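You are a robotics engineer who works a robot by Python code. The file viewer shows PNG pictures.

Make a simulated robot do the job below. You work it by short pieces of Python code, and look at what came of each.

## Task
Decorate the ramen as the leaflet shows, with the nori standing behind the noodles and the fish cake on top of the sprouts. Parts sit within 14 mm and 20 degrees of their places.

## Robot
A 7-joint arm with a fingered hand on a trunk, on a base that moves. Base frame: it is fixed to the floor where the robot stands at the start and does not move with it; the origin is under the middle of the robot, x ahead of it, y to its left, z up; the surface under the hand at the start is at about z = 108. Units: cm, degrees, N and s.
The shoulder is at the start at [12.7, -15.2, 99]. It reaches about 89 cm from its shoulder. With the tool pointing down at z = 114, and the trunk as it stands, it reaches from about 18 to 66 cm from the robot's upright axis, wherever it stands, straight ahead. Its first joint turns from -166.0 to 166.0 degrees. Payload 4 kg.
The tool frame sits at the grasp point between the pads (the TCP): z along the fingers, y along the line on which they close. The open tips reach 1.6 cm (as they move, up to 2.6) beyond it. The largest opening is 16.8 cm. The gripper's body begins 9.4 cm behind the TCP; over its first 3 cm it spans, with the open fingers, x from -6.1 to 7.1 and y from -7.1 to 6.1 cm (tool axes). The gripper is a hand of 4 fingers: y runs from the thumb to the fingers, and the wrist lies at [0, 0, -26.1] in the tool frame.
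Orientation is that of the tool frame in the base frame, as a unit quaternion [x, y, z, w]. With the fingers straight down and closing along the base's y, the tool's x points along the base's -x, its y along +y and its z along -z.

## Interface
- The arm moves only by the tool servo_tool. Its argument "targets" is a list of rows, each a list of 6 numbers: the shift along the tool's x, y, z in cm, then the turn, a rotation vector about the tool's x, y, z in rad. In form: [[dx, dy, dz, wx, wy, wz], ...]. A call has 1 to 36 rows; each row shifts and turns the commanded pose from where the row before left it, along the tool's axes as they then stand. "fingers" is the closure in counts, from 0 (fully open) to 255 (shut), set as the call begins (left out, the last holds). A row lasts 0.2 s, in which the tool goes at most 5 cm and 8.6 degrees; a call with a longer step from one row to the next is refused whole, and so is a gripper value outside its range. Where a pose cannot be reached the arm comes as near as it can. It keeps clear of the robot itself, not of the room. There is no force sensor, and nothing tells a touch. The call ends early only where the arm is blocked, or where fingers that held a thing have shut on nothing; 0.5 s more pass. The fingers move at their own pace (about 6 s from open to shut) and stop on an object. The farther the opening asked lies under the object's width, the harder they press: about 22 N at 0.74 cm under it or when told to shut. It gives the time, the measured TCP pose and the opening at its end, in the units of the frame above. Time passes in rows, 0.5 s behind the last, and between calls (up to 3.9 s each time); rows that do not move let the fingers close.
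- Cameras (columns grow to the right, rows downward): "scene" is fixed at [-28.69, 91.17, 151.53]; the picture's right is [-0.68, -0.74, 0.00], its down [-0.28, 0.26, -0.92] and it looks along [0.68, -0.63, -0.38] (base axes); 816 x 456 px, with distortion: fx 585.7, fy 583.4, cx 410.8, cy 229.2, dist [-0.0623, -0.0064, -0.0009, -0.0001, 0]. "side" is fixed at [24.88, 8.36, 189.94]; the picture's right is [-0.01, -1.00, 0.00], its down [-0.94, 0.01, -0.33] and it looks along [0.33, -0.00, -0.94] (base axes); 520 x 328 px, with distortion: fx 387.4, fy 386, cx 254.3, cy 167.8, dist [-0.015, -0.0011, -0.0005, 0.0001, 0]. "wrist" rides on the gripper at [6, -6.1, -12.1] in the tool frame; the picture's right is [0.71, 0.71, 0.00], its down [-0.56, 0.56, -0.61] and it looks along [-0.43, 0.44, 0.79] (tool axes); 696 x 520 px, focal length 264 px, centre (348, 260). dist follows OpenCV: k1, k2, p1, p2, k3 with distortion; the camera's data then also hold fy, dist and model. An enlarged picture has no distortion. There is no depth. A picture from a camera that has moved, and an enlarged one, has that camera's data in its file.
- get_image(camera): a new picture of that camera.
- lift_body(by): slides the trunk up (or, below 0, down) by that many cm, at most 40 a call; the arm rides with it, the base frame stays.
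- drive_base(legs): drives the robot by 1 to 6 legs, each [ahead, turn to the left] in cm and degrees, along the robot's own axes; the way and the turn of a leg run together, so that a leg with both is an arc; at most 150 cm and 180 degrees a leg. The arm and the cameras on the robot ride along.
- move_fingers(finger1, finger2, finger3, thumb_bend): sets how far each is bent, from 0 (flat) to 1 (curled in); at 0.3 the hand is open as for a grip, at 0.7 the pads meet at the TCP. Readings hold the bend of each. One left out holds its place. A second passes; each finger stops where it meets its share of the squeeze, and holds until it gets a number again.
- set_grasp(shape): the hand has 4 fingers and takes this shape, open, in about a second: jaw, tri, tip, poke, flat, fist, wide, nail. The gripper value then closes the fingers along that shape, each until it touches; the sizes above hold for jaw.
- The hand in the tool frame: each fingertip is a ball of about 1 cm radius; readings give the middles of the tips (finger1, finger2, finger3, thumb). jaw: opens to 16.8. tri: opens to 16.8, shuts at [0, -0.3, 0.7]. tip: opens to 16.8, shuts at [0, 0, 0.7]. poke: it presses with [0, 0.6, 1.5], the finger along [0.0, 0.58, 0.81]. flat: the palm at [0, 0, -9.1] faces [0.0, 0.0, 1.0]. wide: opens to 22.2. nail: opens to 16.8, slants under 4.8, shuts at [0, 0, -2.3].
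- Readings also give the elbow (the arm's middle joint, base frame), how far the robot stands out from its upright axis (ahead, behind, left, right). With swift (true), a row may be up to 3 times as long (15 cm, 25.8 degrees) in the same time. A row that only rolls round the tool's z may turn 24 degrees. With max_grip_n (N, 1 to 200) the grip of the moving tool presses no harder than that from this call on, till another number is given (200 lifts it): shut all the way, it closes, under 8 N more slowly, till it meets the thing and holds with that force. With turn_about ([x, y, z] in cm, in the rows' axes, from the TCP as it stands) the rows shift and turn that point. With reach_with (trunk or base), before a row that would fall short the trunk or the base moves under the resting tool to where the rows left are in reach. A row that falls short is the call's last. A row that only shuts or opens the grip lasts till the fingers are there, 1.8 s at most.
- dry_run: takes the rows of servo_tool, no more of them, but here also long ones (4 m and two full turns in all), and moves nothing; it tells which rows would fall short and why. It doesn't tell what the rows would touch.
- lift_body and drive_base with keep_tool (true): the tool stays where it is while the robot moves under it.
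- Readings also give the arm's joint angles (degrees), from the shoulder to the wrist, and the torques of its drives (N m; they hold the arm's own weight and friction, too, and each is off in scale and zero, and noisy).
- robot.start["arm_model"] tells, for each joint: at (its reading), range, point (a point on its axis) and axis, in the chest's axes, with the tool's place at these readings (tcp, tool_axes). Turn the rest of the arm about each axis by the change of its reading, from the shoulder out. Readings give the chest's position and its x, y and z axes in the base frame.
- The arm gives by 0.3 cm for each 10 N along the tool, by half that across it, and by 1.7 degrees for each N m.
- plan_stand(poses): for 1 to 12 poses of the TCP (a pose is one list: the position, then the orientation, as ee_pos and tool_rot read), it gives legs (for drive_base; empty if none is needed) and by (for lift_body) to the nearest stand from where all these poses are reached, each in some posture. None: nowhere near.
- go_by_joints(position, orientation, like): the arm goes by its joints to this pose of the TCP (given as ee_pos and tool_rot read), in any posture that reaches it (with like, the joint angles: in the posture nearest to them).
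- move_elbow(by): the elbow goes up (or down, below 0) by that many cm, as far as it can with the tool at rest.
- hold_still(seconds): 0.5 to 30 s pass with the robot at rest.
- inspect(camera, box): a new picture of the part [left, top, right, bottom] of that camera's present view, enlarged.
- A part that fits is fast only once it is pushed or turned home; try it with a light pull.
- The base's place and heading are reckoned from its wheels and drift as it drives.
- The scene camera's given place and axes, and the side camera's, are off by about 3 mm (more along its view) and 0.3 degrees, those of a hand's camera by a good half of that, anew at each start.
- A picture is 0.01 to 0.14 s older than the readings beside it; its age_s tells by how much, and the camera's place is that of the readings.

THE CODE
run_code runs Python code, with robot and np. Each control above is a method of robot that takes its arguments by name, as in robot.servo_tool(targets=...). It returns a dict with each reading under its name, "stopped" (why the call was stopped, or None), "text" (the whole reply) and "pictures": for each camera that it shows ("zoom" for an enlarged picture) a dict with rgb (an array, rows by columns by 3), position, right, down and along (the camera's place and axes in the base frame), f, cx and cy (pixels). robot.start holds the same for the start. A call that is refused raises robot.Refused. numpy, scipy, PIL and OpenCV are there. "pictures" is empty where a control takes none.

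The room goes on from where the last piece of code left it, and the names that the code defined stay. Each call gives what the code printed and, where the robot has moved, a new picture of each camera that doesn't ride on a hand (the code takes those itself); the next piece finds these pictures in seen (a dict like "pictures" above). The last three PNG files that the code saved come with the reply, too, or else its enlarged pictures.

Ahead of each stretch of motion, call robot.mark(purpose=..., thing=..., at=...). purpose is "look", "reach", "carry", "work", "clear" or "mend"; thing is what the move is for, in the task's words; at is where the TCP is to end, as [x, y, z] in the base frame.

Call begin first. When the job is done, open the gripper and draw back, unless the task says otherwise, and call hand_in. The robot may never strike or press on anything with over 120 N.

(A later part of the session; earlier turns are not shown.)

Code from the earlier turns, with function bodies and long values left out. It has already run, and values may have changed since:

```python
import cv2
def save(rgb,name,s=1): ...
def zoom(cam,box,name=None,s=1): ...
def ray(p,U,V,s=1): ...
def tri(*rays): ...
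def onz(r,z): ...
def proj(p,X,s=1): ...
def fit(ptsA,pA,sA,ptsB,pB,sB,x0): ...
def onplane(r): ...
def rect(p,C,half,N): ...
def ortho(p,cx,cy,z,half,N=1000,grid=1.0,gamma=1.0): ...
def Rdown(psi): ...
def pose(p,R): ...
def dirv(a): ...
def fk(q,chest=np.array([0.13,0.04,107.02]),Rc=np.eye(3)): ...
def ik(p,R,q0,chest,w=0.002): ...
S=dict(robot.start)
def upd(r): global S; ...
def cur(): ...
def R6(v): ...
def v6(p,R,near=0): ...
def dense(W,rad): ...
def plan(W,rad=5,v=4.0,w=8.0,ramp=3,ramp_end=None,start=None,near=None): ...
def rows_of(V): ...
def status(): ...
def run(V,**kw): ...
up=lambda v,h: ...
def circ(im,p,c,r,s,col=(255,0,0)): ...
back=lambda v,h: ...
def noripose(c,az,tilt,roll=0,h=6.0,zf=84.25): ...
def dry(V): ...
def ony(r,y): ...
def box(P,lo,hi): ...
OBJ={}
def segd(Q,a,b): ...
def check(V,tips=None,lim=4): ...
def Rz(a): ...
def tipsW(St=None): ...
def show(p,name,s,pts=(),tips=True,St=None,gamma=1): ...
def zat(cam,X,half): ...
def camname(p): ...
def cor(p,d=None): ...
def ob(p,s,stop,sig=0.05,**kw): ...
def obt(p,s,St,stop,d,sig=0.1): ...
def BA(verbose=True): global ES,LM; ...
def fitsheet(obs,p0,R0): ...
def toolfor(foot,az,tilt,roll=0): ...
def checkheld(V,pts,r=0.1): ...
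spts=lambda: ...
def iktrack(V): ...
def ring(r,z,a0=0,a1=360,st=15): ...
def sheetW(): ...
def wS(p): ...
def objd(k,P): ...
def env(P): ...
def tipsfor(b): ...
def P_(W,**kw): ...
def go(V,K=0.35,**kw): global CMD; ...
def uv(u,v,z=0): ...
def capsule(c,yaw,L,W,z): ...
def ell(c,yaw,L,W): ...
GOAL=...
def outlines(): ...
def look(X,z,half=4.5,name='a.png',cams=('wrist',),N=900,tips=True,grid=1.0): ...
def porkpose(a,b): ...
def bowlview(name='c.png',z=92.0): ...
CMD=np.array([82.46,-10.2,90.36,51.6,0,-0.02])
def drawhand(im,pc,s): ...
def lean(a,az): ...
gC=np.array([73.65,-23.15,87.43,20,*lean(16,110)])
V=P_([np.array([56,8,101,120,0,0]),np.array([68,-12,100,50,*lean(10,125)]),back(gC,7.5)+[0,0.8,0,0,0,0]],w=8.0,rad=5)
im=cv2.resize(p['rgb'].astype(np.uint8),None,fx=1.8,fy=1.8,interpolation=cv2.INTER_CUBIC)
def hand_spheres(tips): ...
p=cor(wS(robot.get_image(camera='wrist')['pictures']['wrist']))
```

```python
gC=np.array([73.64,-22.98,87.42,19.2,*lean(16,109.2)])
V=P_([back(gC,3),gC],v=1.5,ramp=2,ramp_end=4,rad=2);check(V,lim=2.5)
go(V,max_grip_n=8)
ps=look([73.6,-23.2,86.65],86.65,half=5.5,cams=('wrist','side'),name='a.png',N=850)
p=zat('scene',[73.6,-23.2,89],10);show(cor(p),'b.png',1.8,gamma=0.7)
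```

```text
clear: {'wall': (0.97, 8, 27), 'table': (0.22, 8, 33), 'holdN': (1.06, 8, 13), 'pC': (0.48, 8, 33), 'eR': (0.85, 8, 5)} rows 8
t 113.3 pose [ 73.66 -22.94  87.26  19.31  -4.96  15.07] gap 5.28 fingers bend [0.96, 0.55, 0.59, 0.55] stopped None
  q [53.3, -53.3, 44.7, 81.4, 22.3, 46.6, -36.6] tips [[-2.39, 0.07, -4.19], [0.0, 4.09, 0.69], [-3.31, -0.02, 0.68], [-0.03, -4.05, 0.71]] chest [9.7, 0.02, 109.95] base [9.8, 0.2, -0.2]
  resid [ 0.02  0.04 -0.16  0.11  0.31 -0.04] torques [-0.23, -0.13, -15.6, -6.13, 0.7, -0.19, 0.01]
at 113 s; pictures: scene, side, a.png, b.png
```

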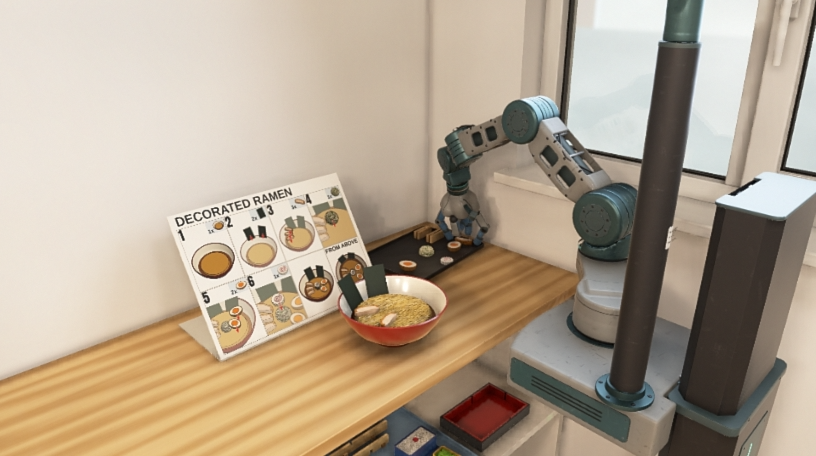

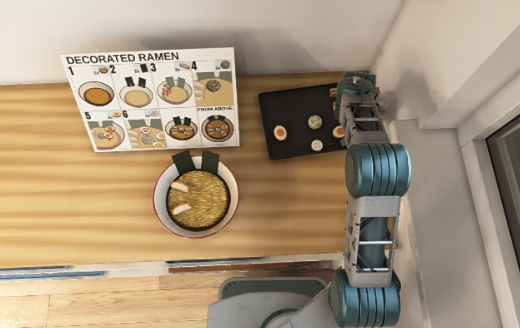

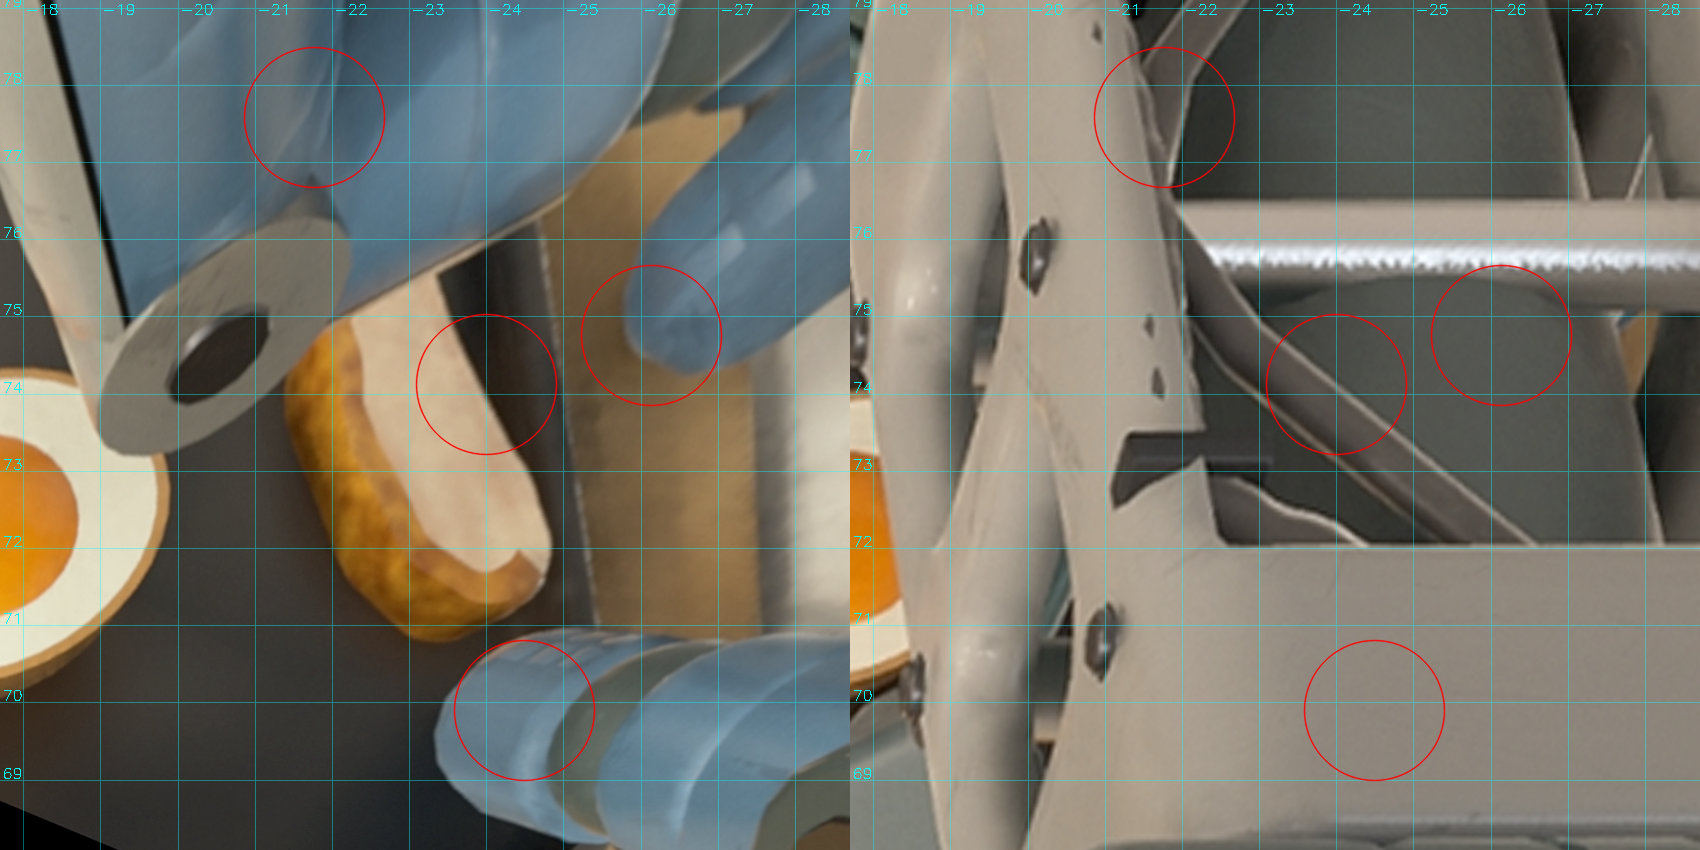

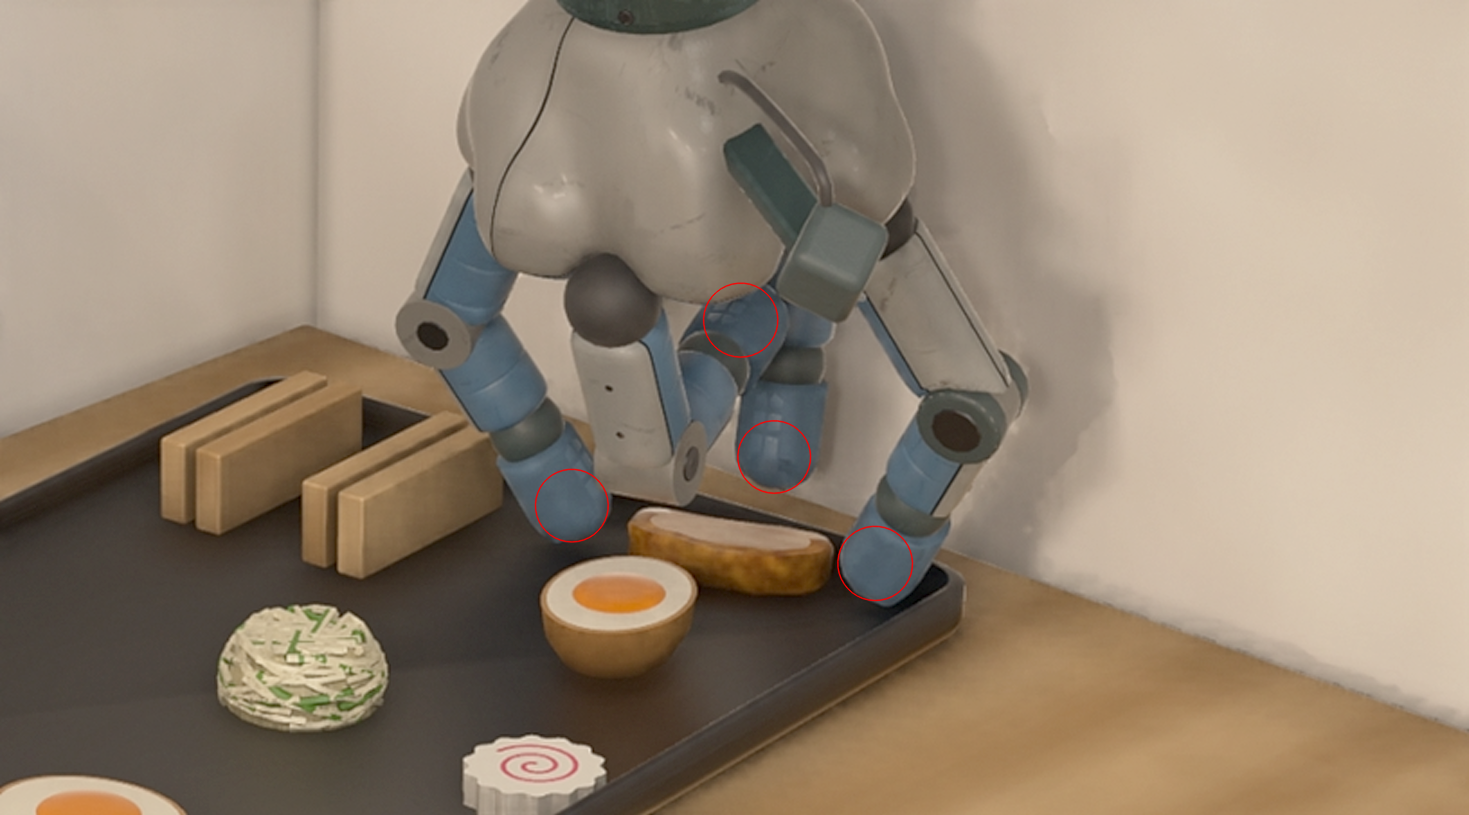

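```python
upd(robot.move_fingers(finger2=0.602,thumb_bend=0.594));status();print(S['joint torques'])
ps=look([73.6,-23.2,86.65],86.65,half=5.5,cams=('wrist',),name='a.png',N=850)
p=zat('scene',[73.6,-23.2,88],7);show(cor(p),'b.png',1.8,gamma=0.7)
```

```text
t 114.7 pose [ 73.65 -22.93  87.29  19.31  -5.05  15.13] gap 5.37 fingers bend [0.98, 0.57, 0.59, 0.59] stopped None
  q [53.4, -53.3, 44.6, 81.4, 22.2, 46.6, -36.5] tips [[-2.41, 0.08, -4.91], [-0.01, 3.69, 0.71], [-3.31, -0.02, 0.68], [-0.03, -3.23, 0.7]] chest [9.69, 0.02, 109.95] base [9.8, 0.2, -0.2]
[-0.34, -0.05, -14.81, -6.02, 0.75, -0.08, -0.02]
at 115 s; pictures: scene, side, a.png, b.png
```

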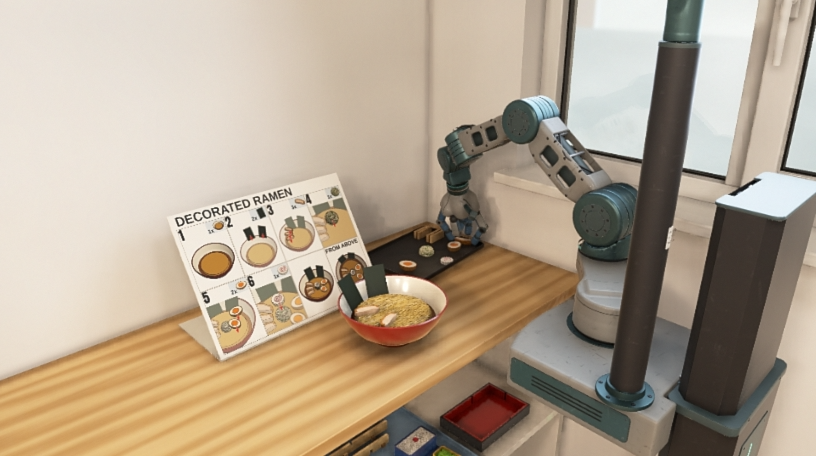

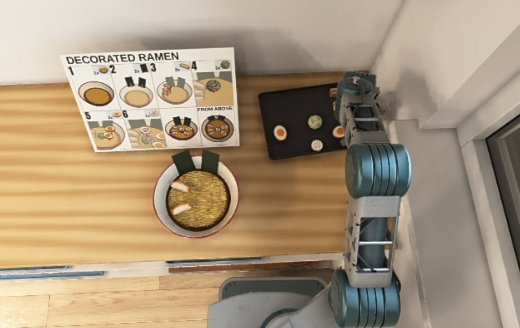

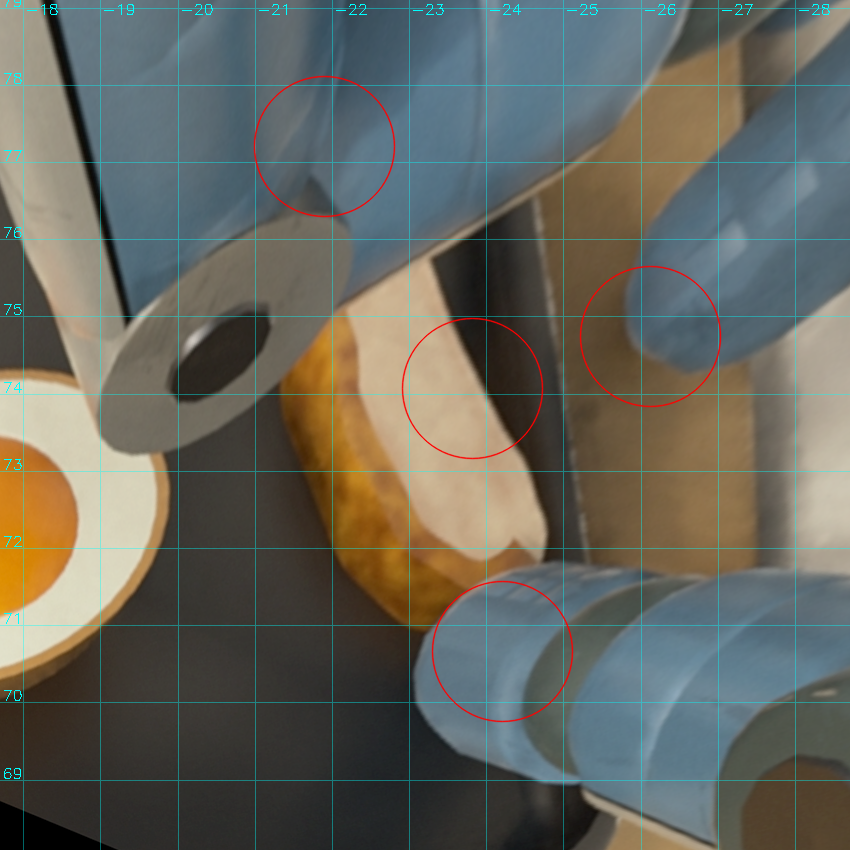

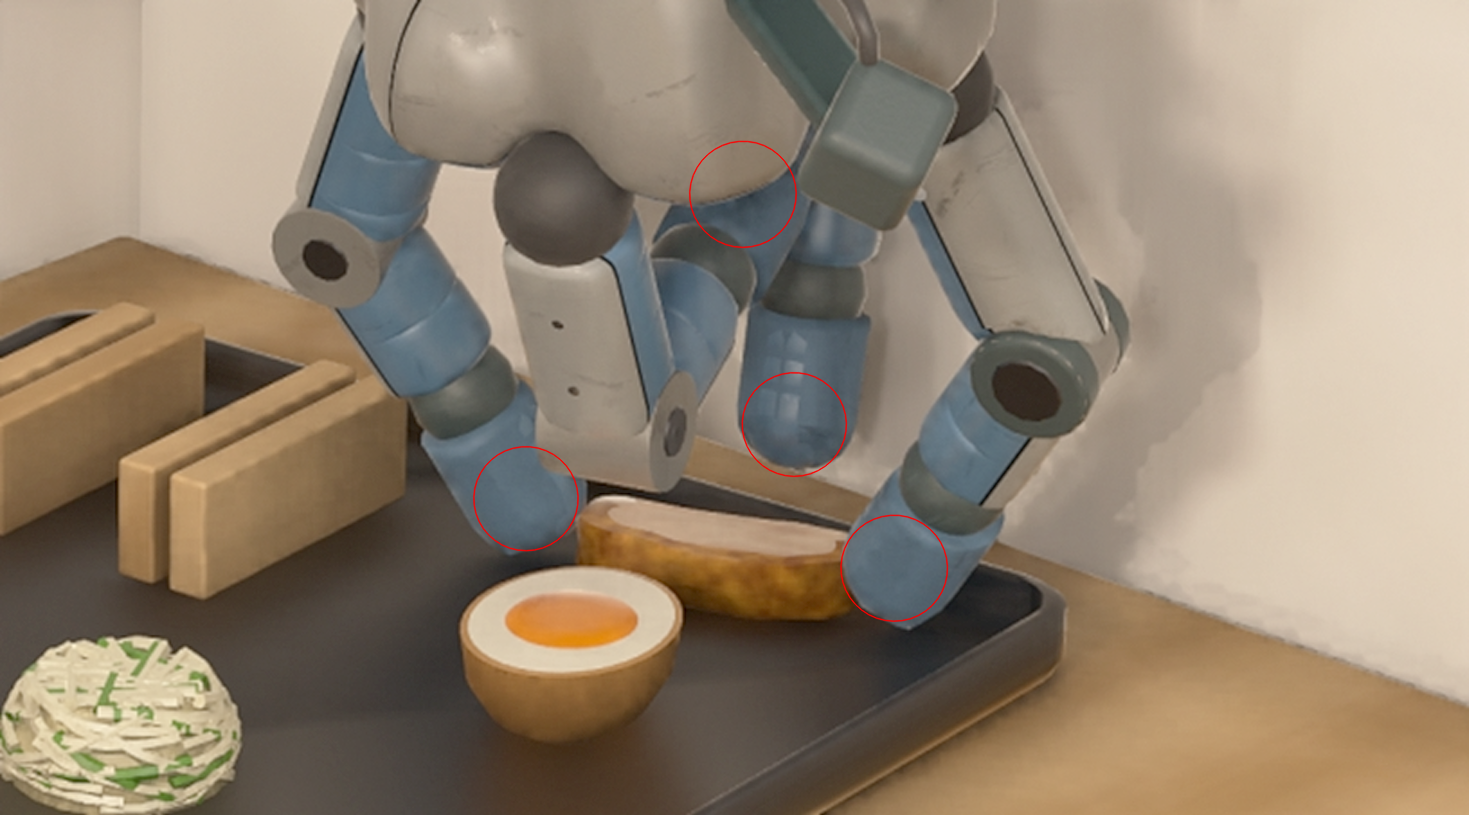

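```python
v=up(CMD,0.1);V=np.array([CMD,v,v,v]);go(V,K=0.2)
ps=look([73.6,-23.2,86.65],86.65,half=5.5,cams=('wrist',),name='a.png',N=850)
p=zat('scene',[73.6,-23.2,88],7);show(cor(p),'b.png',1.8,gamma=0.7)
```

```text
t 115.4 pose [ 73.69 -22.89  87.47  19.31  -4.96  15.07] gap 5.61 fingers bend [1.0, 0.57, 0.59, 0.59] stopped None
  q [53.3, -53.3, 44.5, 81.4, 22.3, 46.7, -36.6] tips [[-2.43, -0.02, -5.22], [-0.01, 3.69, 0.71], [-3.31, -0.02, 0.68], [-0.03, -3.23, 0.7]] chest [9.7, 0.02, 109.95] base [9.8, 0.2, -0.2]
  resid [ 0.04  0.08  0.01  0.07  0.2  -0.03] torques [-0.81, -0.01, -14.97, -6.48, 0.82, -0.17, -0.02]
at 115 s; pictures: scene, side, a.png, b.png
```

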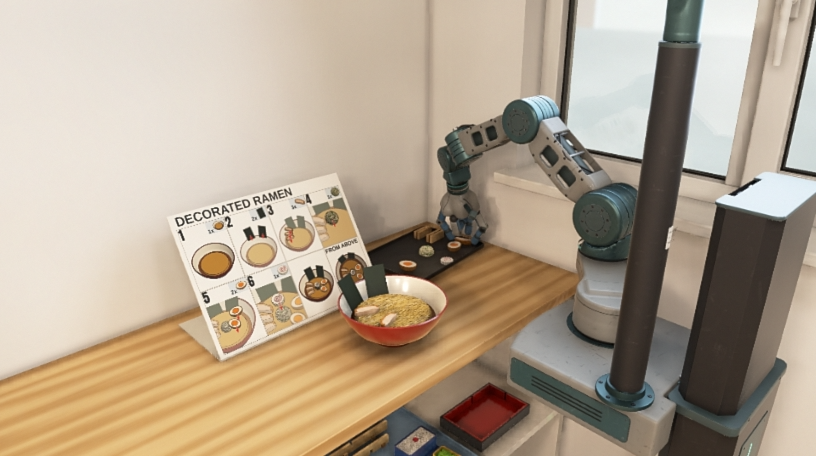

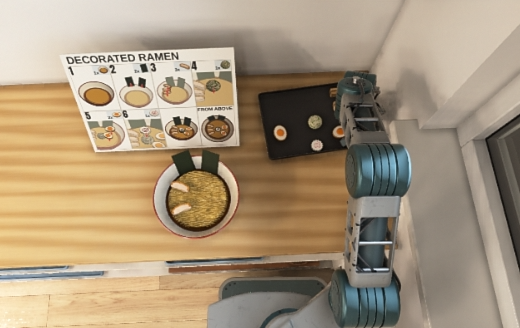

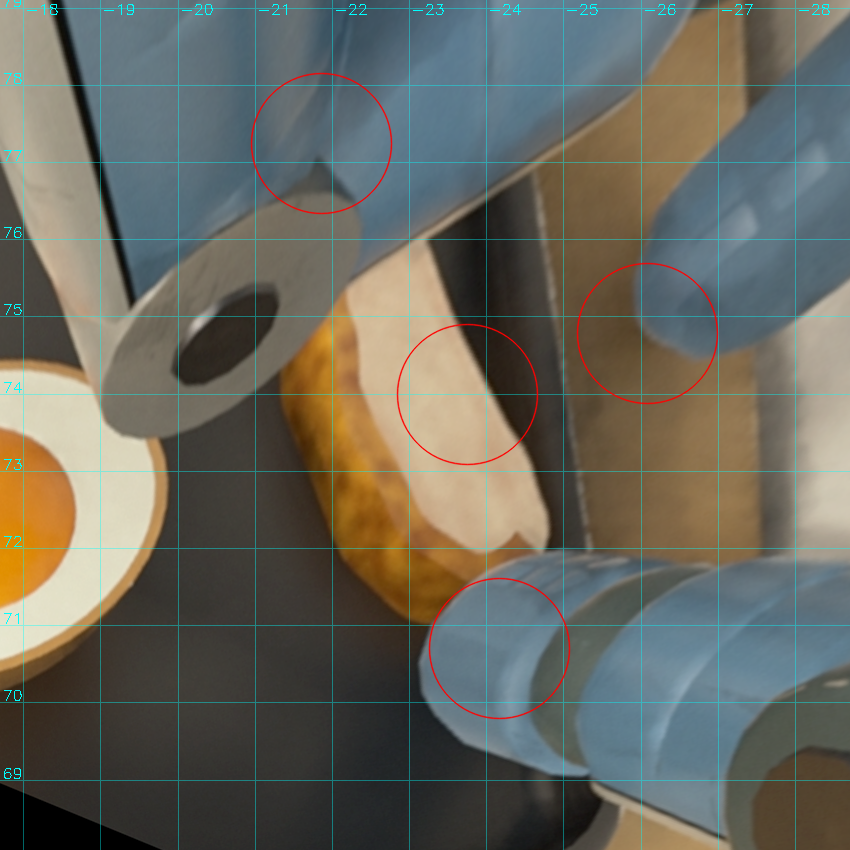

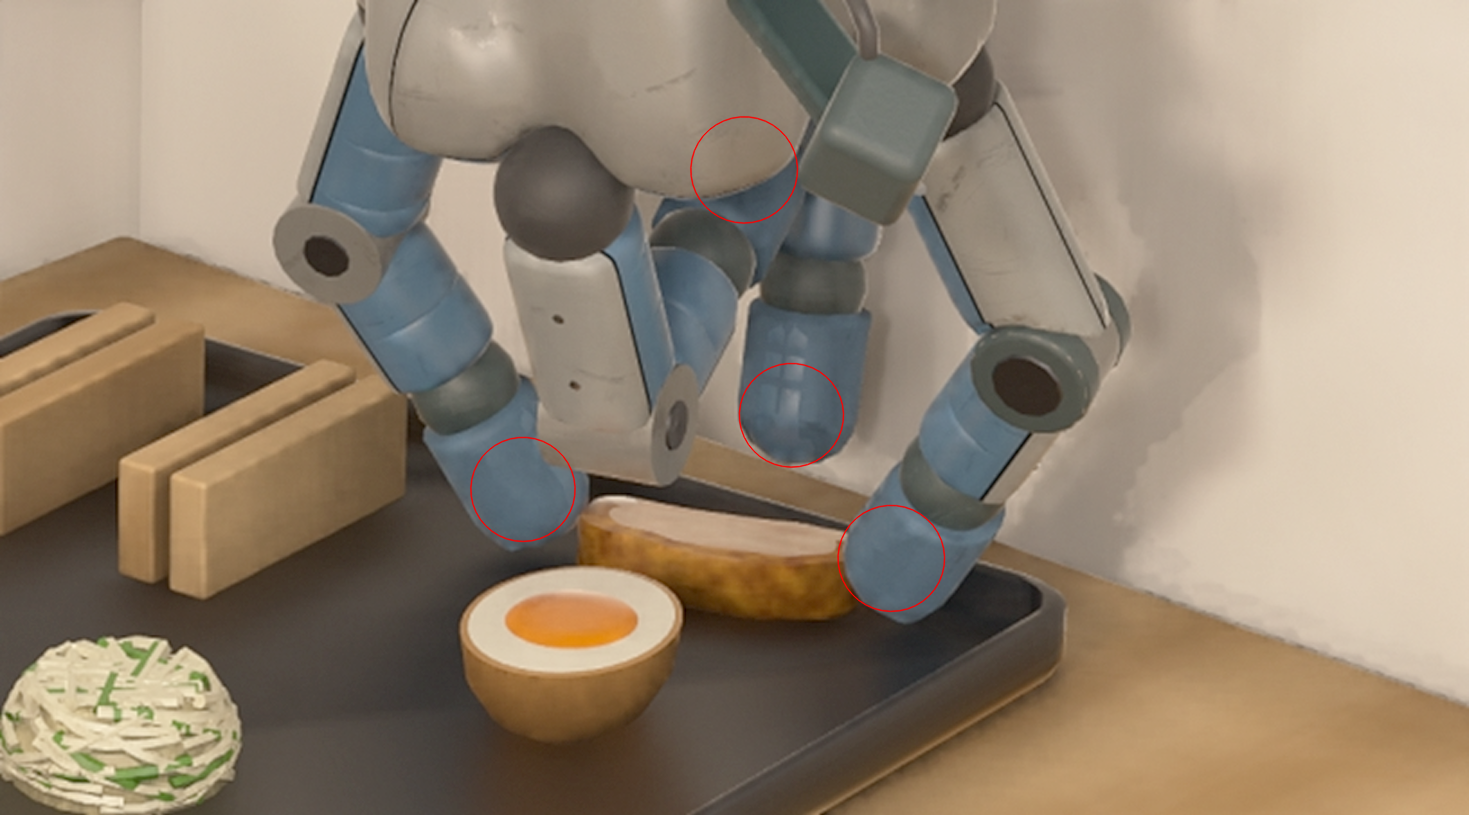

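```python
upd(robot.move_fingers(finger2=0.604,thumb_bend=0.600));status();print(S['joint torques'])
ps=look([73.6,-23.2,86.65],86.65,half=5.5,cams=('wrist',),name='a.png',N=850)
p=zat('scene',[73.6,-23.2,88],7);show(cor(p),'b.png',1.8,gamma=0.7)
```

```text
t 116.5 pose [ 73.67 -22.88  87.51  19.31  -4.96  15.07] gap 5.54 fingers bend [1.0, 0.58, 0.59, 0.61] stopped None
  q [53.3, -53.3, 44.5, 81.4, 22.4, 46.8, -36.7] tips [[-2.43, -0.02, -5.22], [-0.01, 3.41, 0.81], [-3.31, -0.02, 0.68], [-0.06, -3.0, 0.69]] chest [9.68, 0.02, 109.95] base [9.8, 0.2, -0.2]
[-0.44, -0.2, -15.04, -6.08, 0.63, -0.27, -0.03]
at 117 s; pictures: scene, side, a.png, b.png
```

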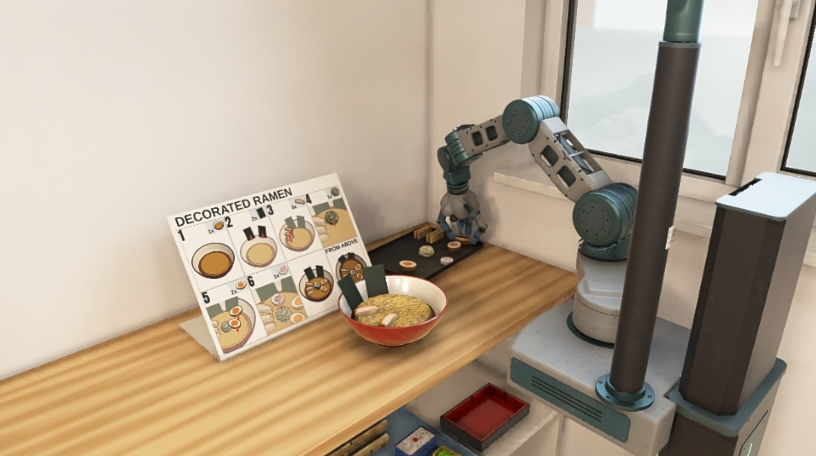

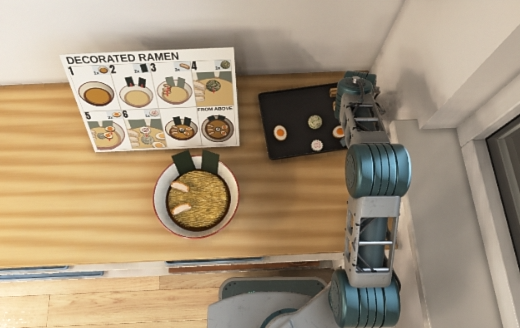

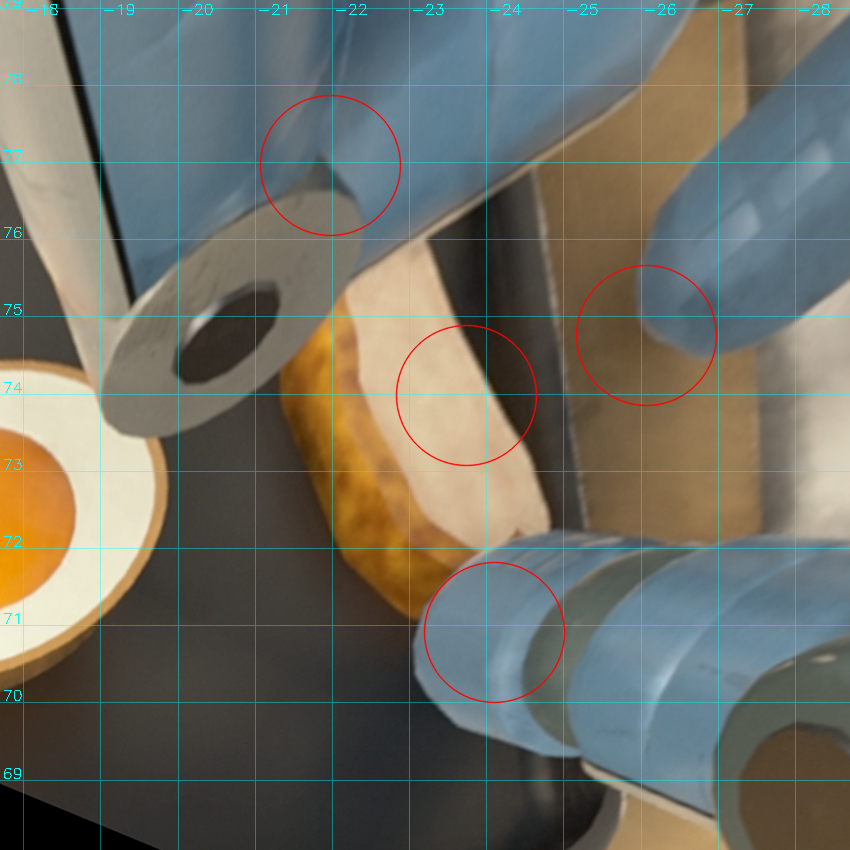

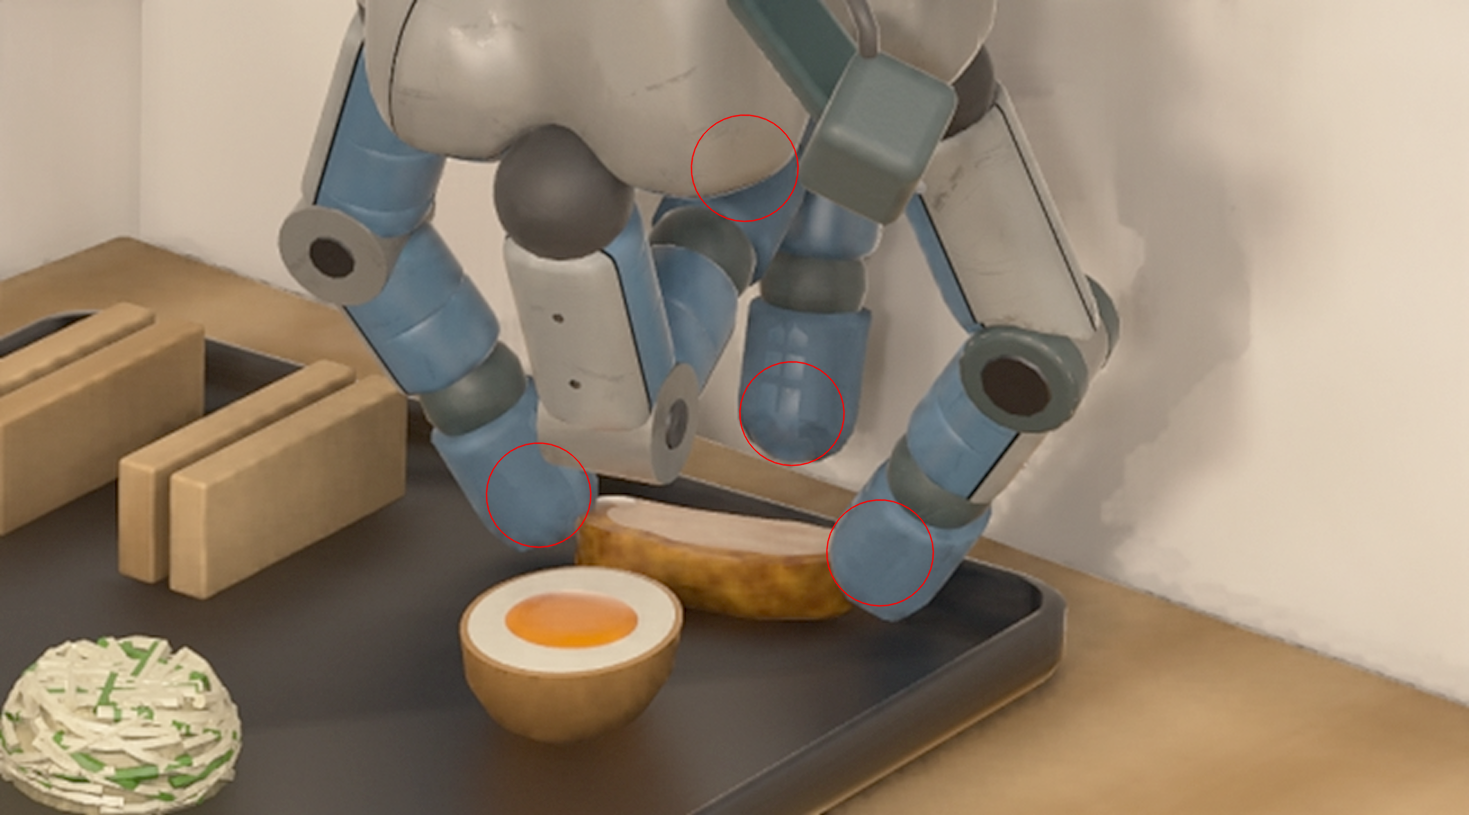

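```python
g2=uv(*GOAL['p2'][:2]);print(g2)
robot.mark(purpose='carry',thing='pork slice',at=[float(g2[0]),float(g2[1]),92.85])
V=P_([back(CMD,2.0)],v=0.7,ramp=3,ramp_end=1.5);print(len(V)-1);go(V)
X=np.array(S['ee_pos'])-[0,0.2,0.8]
ps=look(X,X[2],half=5.5,cams=('wrist',),name='a.png',N=850)
p=zat('scene',[73.6,-23.2,88],7);show(cor(p),'b.png',1.8,gamma=0.7)
```

```text
[51.22 27.76  0.  ]
5
t 118.0 pose [ 73.42 -22.44  89.3   19.31  -5.05  15.13] gap 5.59 fingers bend [1.0, 0.6, 0.59, 0.6] stopped None
  q [52.8, -53.5, 41.8, 81.9, 23.4, 48.8, -37.3] tips [[-2.43, -0.02, -5.22], [-0.02, 3.01, 0.62], [-3.31, -0.02, 0.68], [0.03, -3.04, 0.73]] chest [9.68, 0.02, 109.95] base [9.8, 0.2, -0.2]
  resid [-0.06 -0.01 -0.09  0.06  0.07  0.04] torques [-0.15, -0.06, -14.81, -6.35, 0.74, -0.2, -0.01]
at 118 s; pictures: scene, side, a.png, b.png
```

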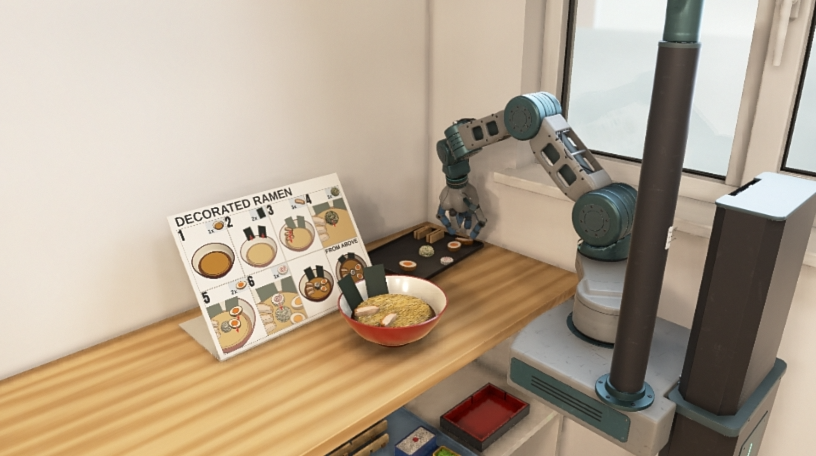

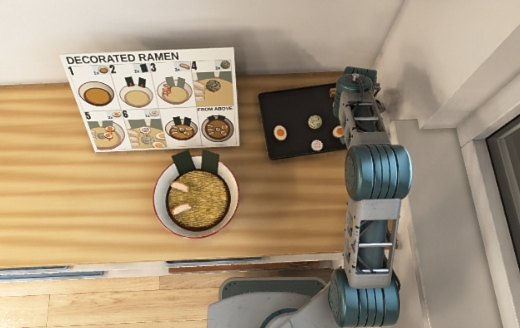

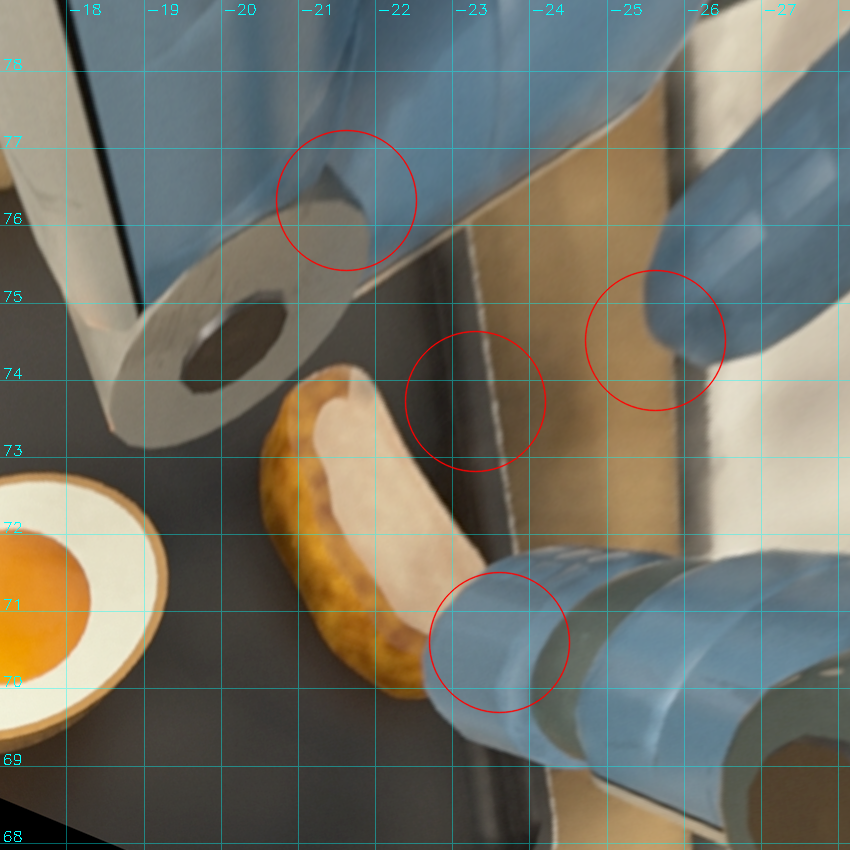

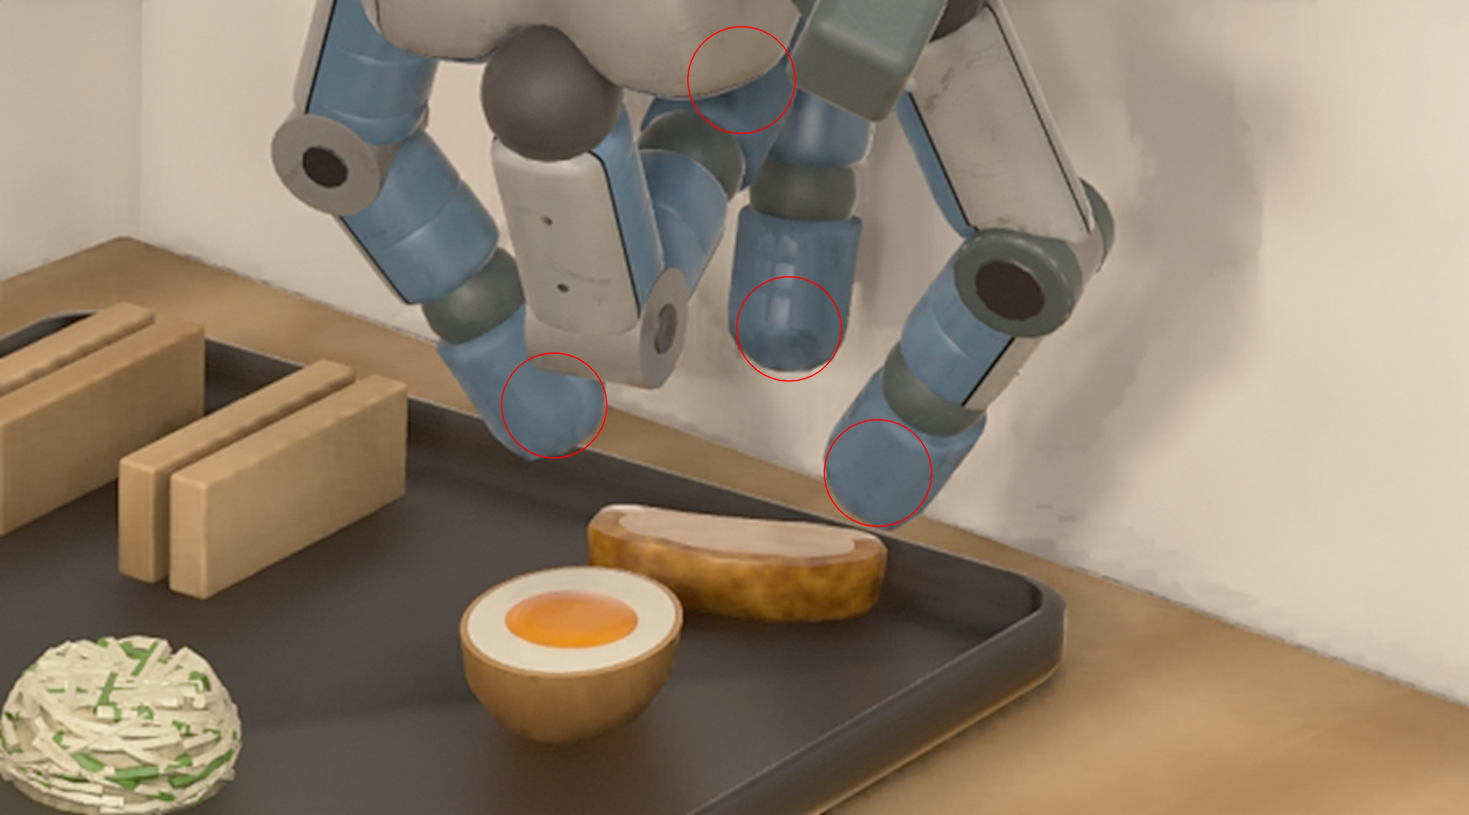

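```python
p=cor(wS(zat('wrist',[73.3,-23.3,86.6],5.5)));pw=p;save(ortho(p,73.5,-23.5,86.65,4.5,1260,gamma=0.55,grid=1),'a.png')
p=cor(zat('scene',[73.6,-23.2,87],4.5));psn=p;show(p,'b.png',1.8,gamma=0.7)
print(pw['position'])
```

```text
[ 64.84 -15.86  99.29]
at 118 s; pictures: a.png, b.png
```

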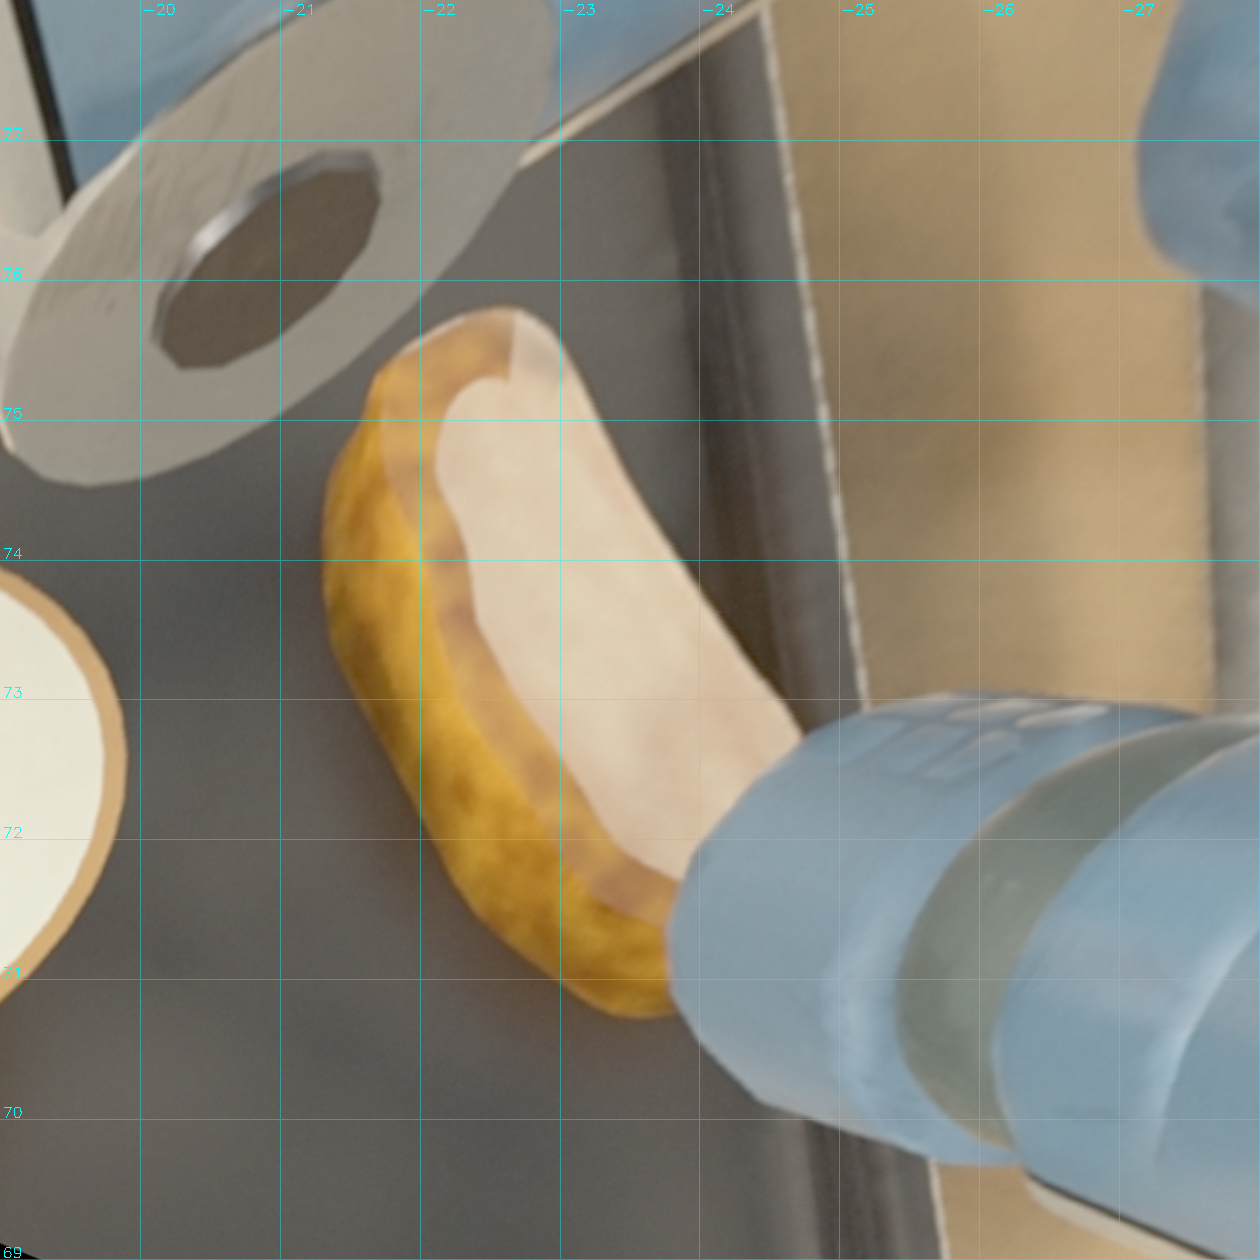

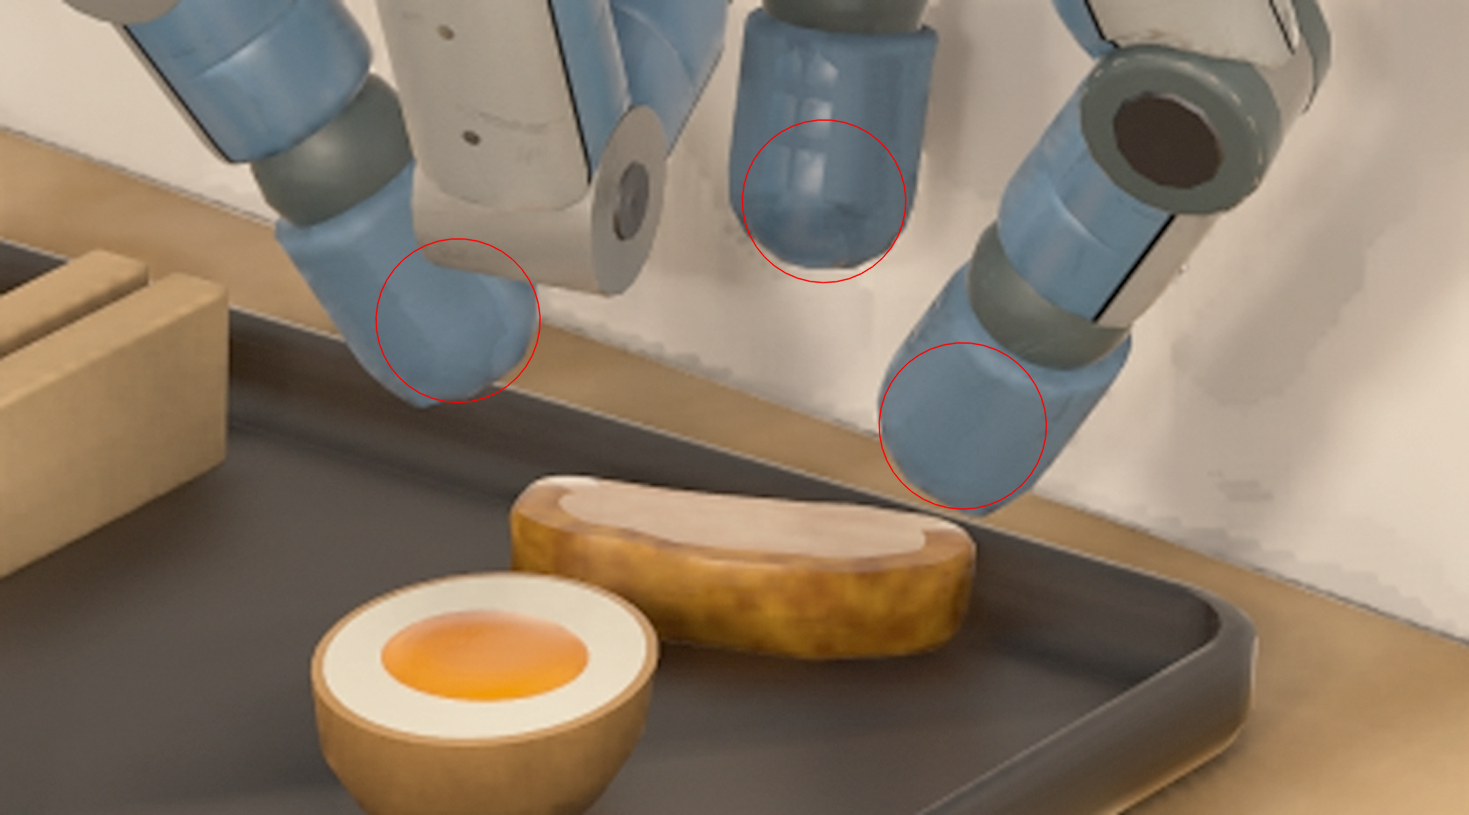

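```python
gC=np.array([73.42,-23.17,87.33,20.4,*lean(4,110.4)])
robot.mark(purpose='mend',thing='pork slice',at=[float(x) for x in gC[:3]])
TT=[[-2.43,0,-5.22],[0,3.95,0.7],[0.75,0,-1.05],[0,-3.7,0.7]]
check(gC,tips=TT,lim=3)
hv=gC+[0,0.45,2.1,0,0,0]
V=P_([hv],v=1,w=2.2,ramp=3,ramp_end=2);check(V,lim=3);check(V,tips=TT,lim=3)
upd(robot.move_fingers(finger2=0.56,thumb_bend=0.57,finger3=0.79));status()
go(V,max_grip_n=200)
p=zat('scene',[73.6,-23.2,89],7);show(cor(p),'b.png',1.8,gamma=0.7)
ps=look([73.4,-23.2,86.65],86.65,half=5.5,cams=('wrist',),name='a.png',N=850)
```

```text
clear: {'wall': (1.82, 0, 27), 'table': (0.11, 0, 11), 'holdN': (1.33, 0, 13), 'pC': (0.2, 0, 11), 'eR': (1.69, 0, 5)} rows 0
clear: {'wall': (0.27, 8, 27), 'table': (2.14, 0, 33), 'holdN': (2.93, 0, 12), 'pC': (1.08, 0, 33), 'eR': (2.95, 0, 5)} rows 8
clear: {'wall': (2.27, 8, 27), 'table': (2.15, 0, 11), 'holdN': (2.22, 0, 12), 'pC': (1.33, 1, 33), 'eR': (2.39, 0, 22)} rows 8
t 119.2 pose [ 73.44 -22.45  89.28  19.31  -4.96  15.07] gap 5.89 fingers bend [1.0, 0.56, 0.66, 0.56] stopped None
  q [52.8, -53.5, 41.9, 81.9, 23.4, 48.8, -37.3] tips [[-2.43, -0.02, -5.22], [-0.02, 3.76, 0.61], [-2.0, 0.05, 0.32], [-0.01, -3.79, 0.63]] chest [9.7, 0.02, 109.95] base [9.8, 0.2, -0.2]
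t 121.4 pose [ 73.45 -22.75  89.27  20.46  -1.33   3.71] gap 5.89 fingers bend [1.0, 0.56, 0.78, 0.56] stopped None
  q [53.1, -44.8, 44.7, 74.0, 6.9, 59.2, -34.7] tips [[-2.43, -0.02, -5.22], [0.06, 3.87, 0.59], [0.54, 0.03, -0.7], [-0.01, -3.79, 0.63]] chest [9.7, 0.02, 109.95] base [9.8, 0.2, -0.2]
  resid [ 0.03 -0.03 -0.16  0.06  0.07 -0.04] torques [-0.06, -0.52, -15.88, -6.47, 0.04, -0.09, 0.01]
at 121 s; pictures: scene, side, b.png, a.png
```

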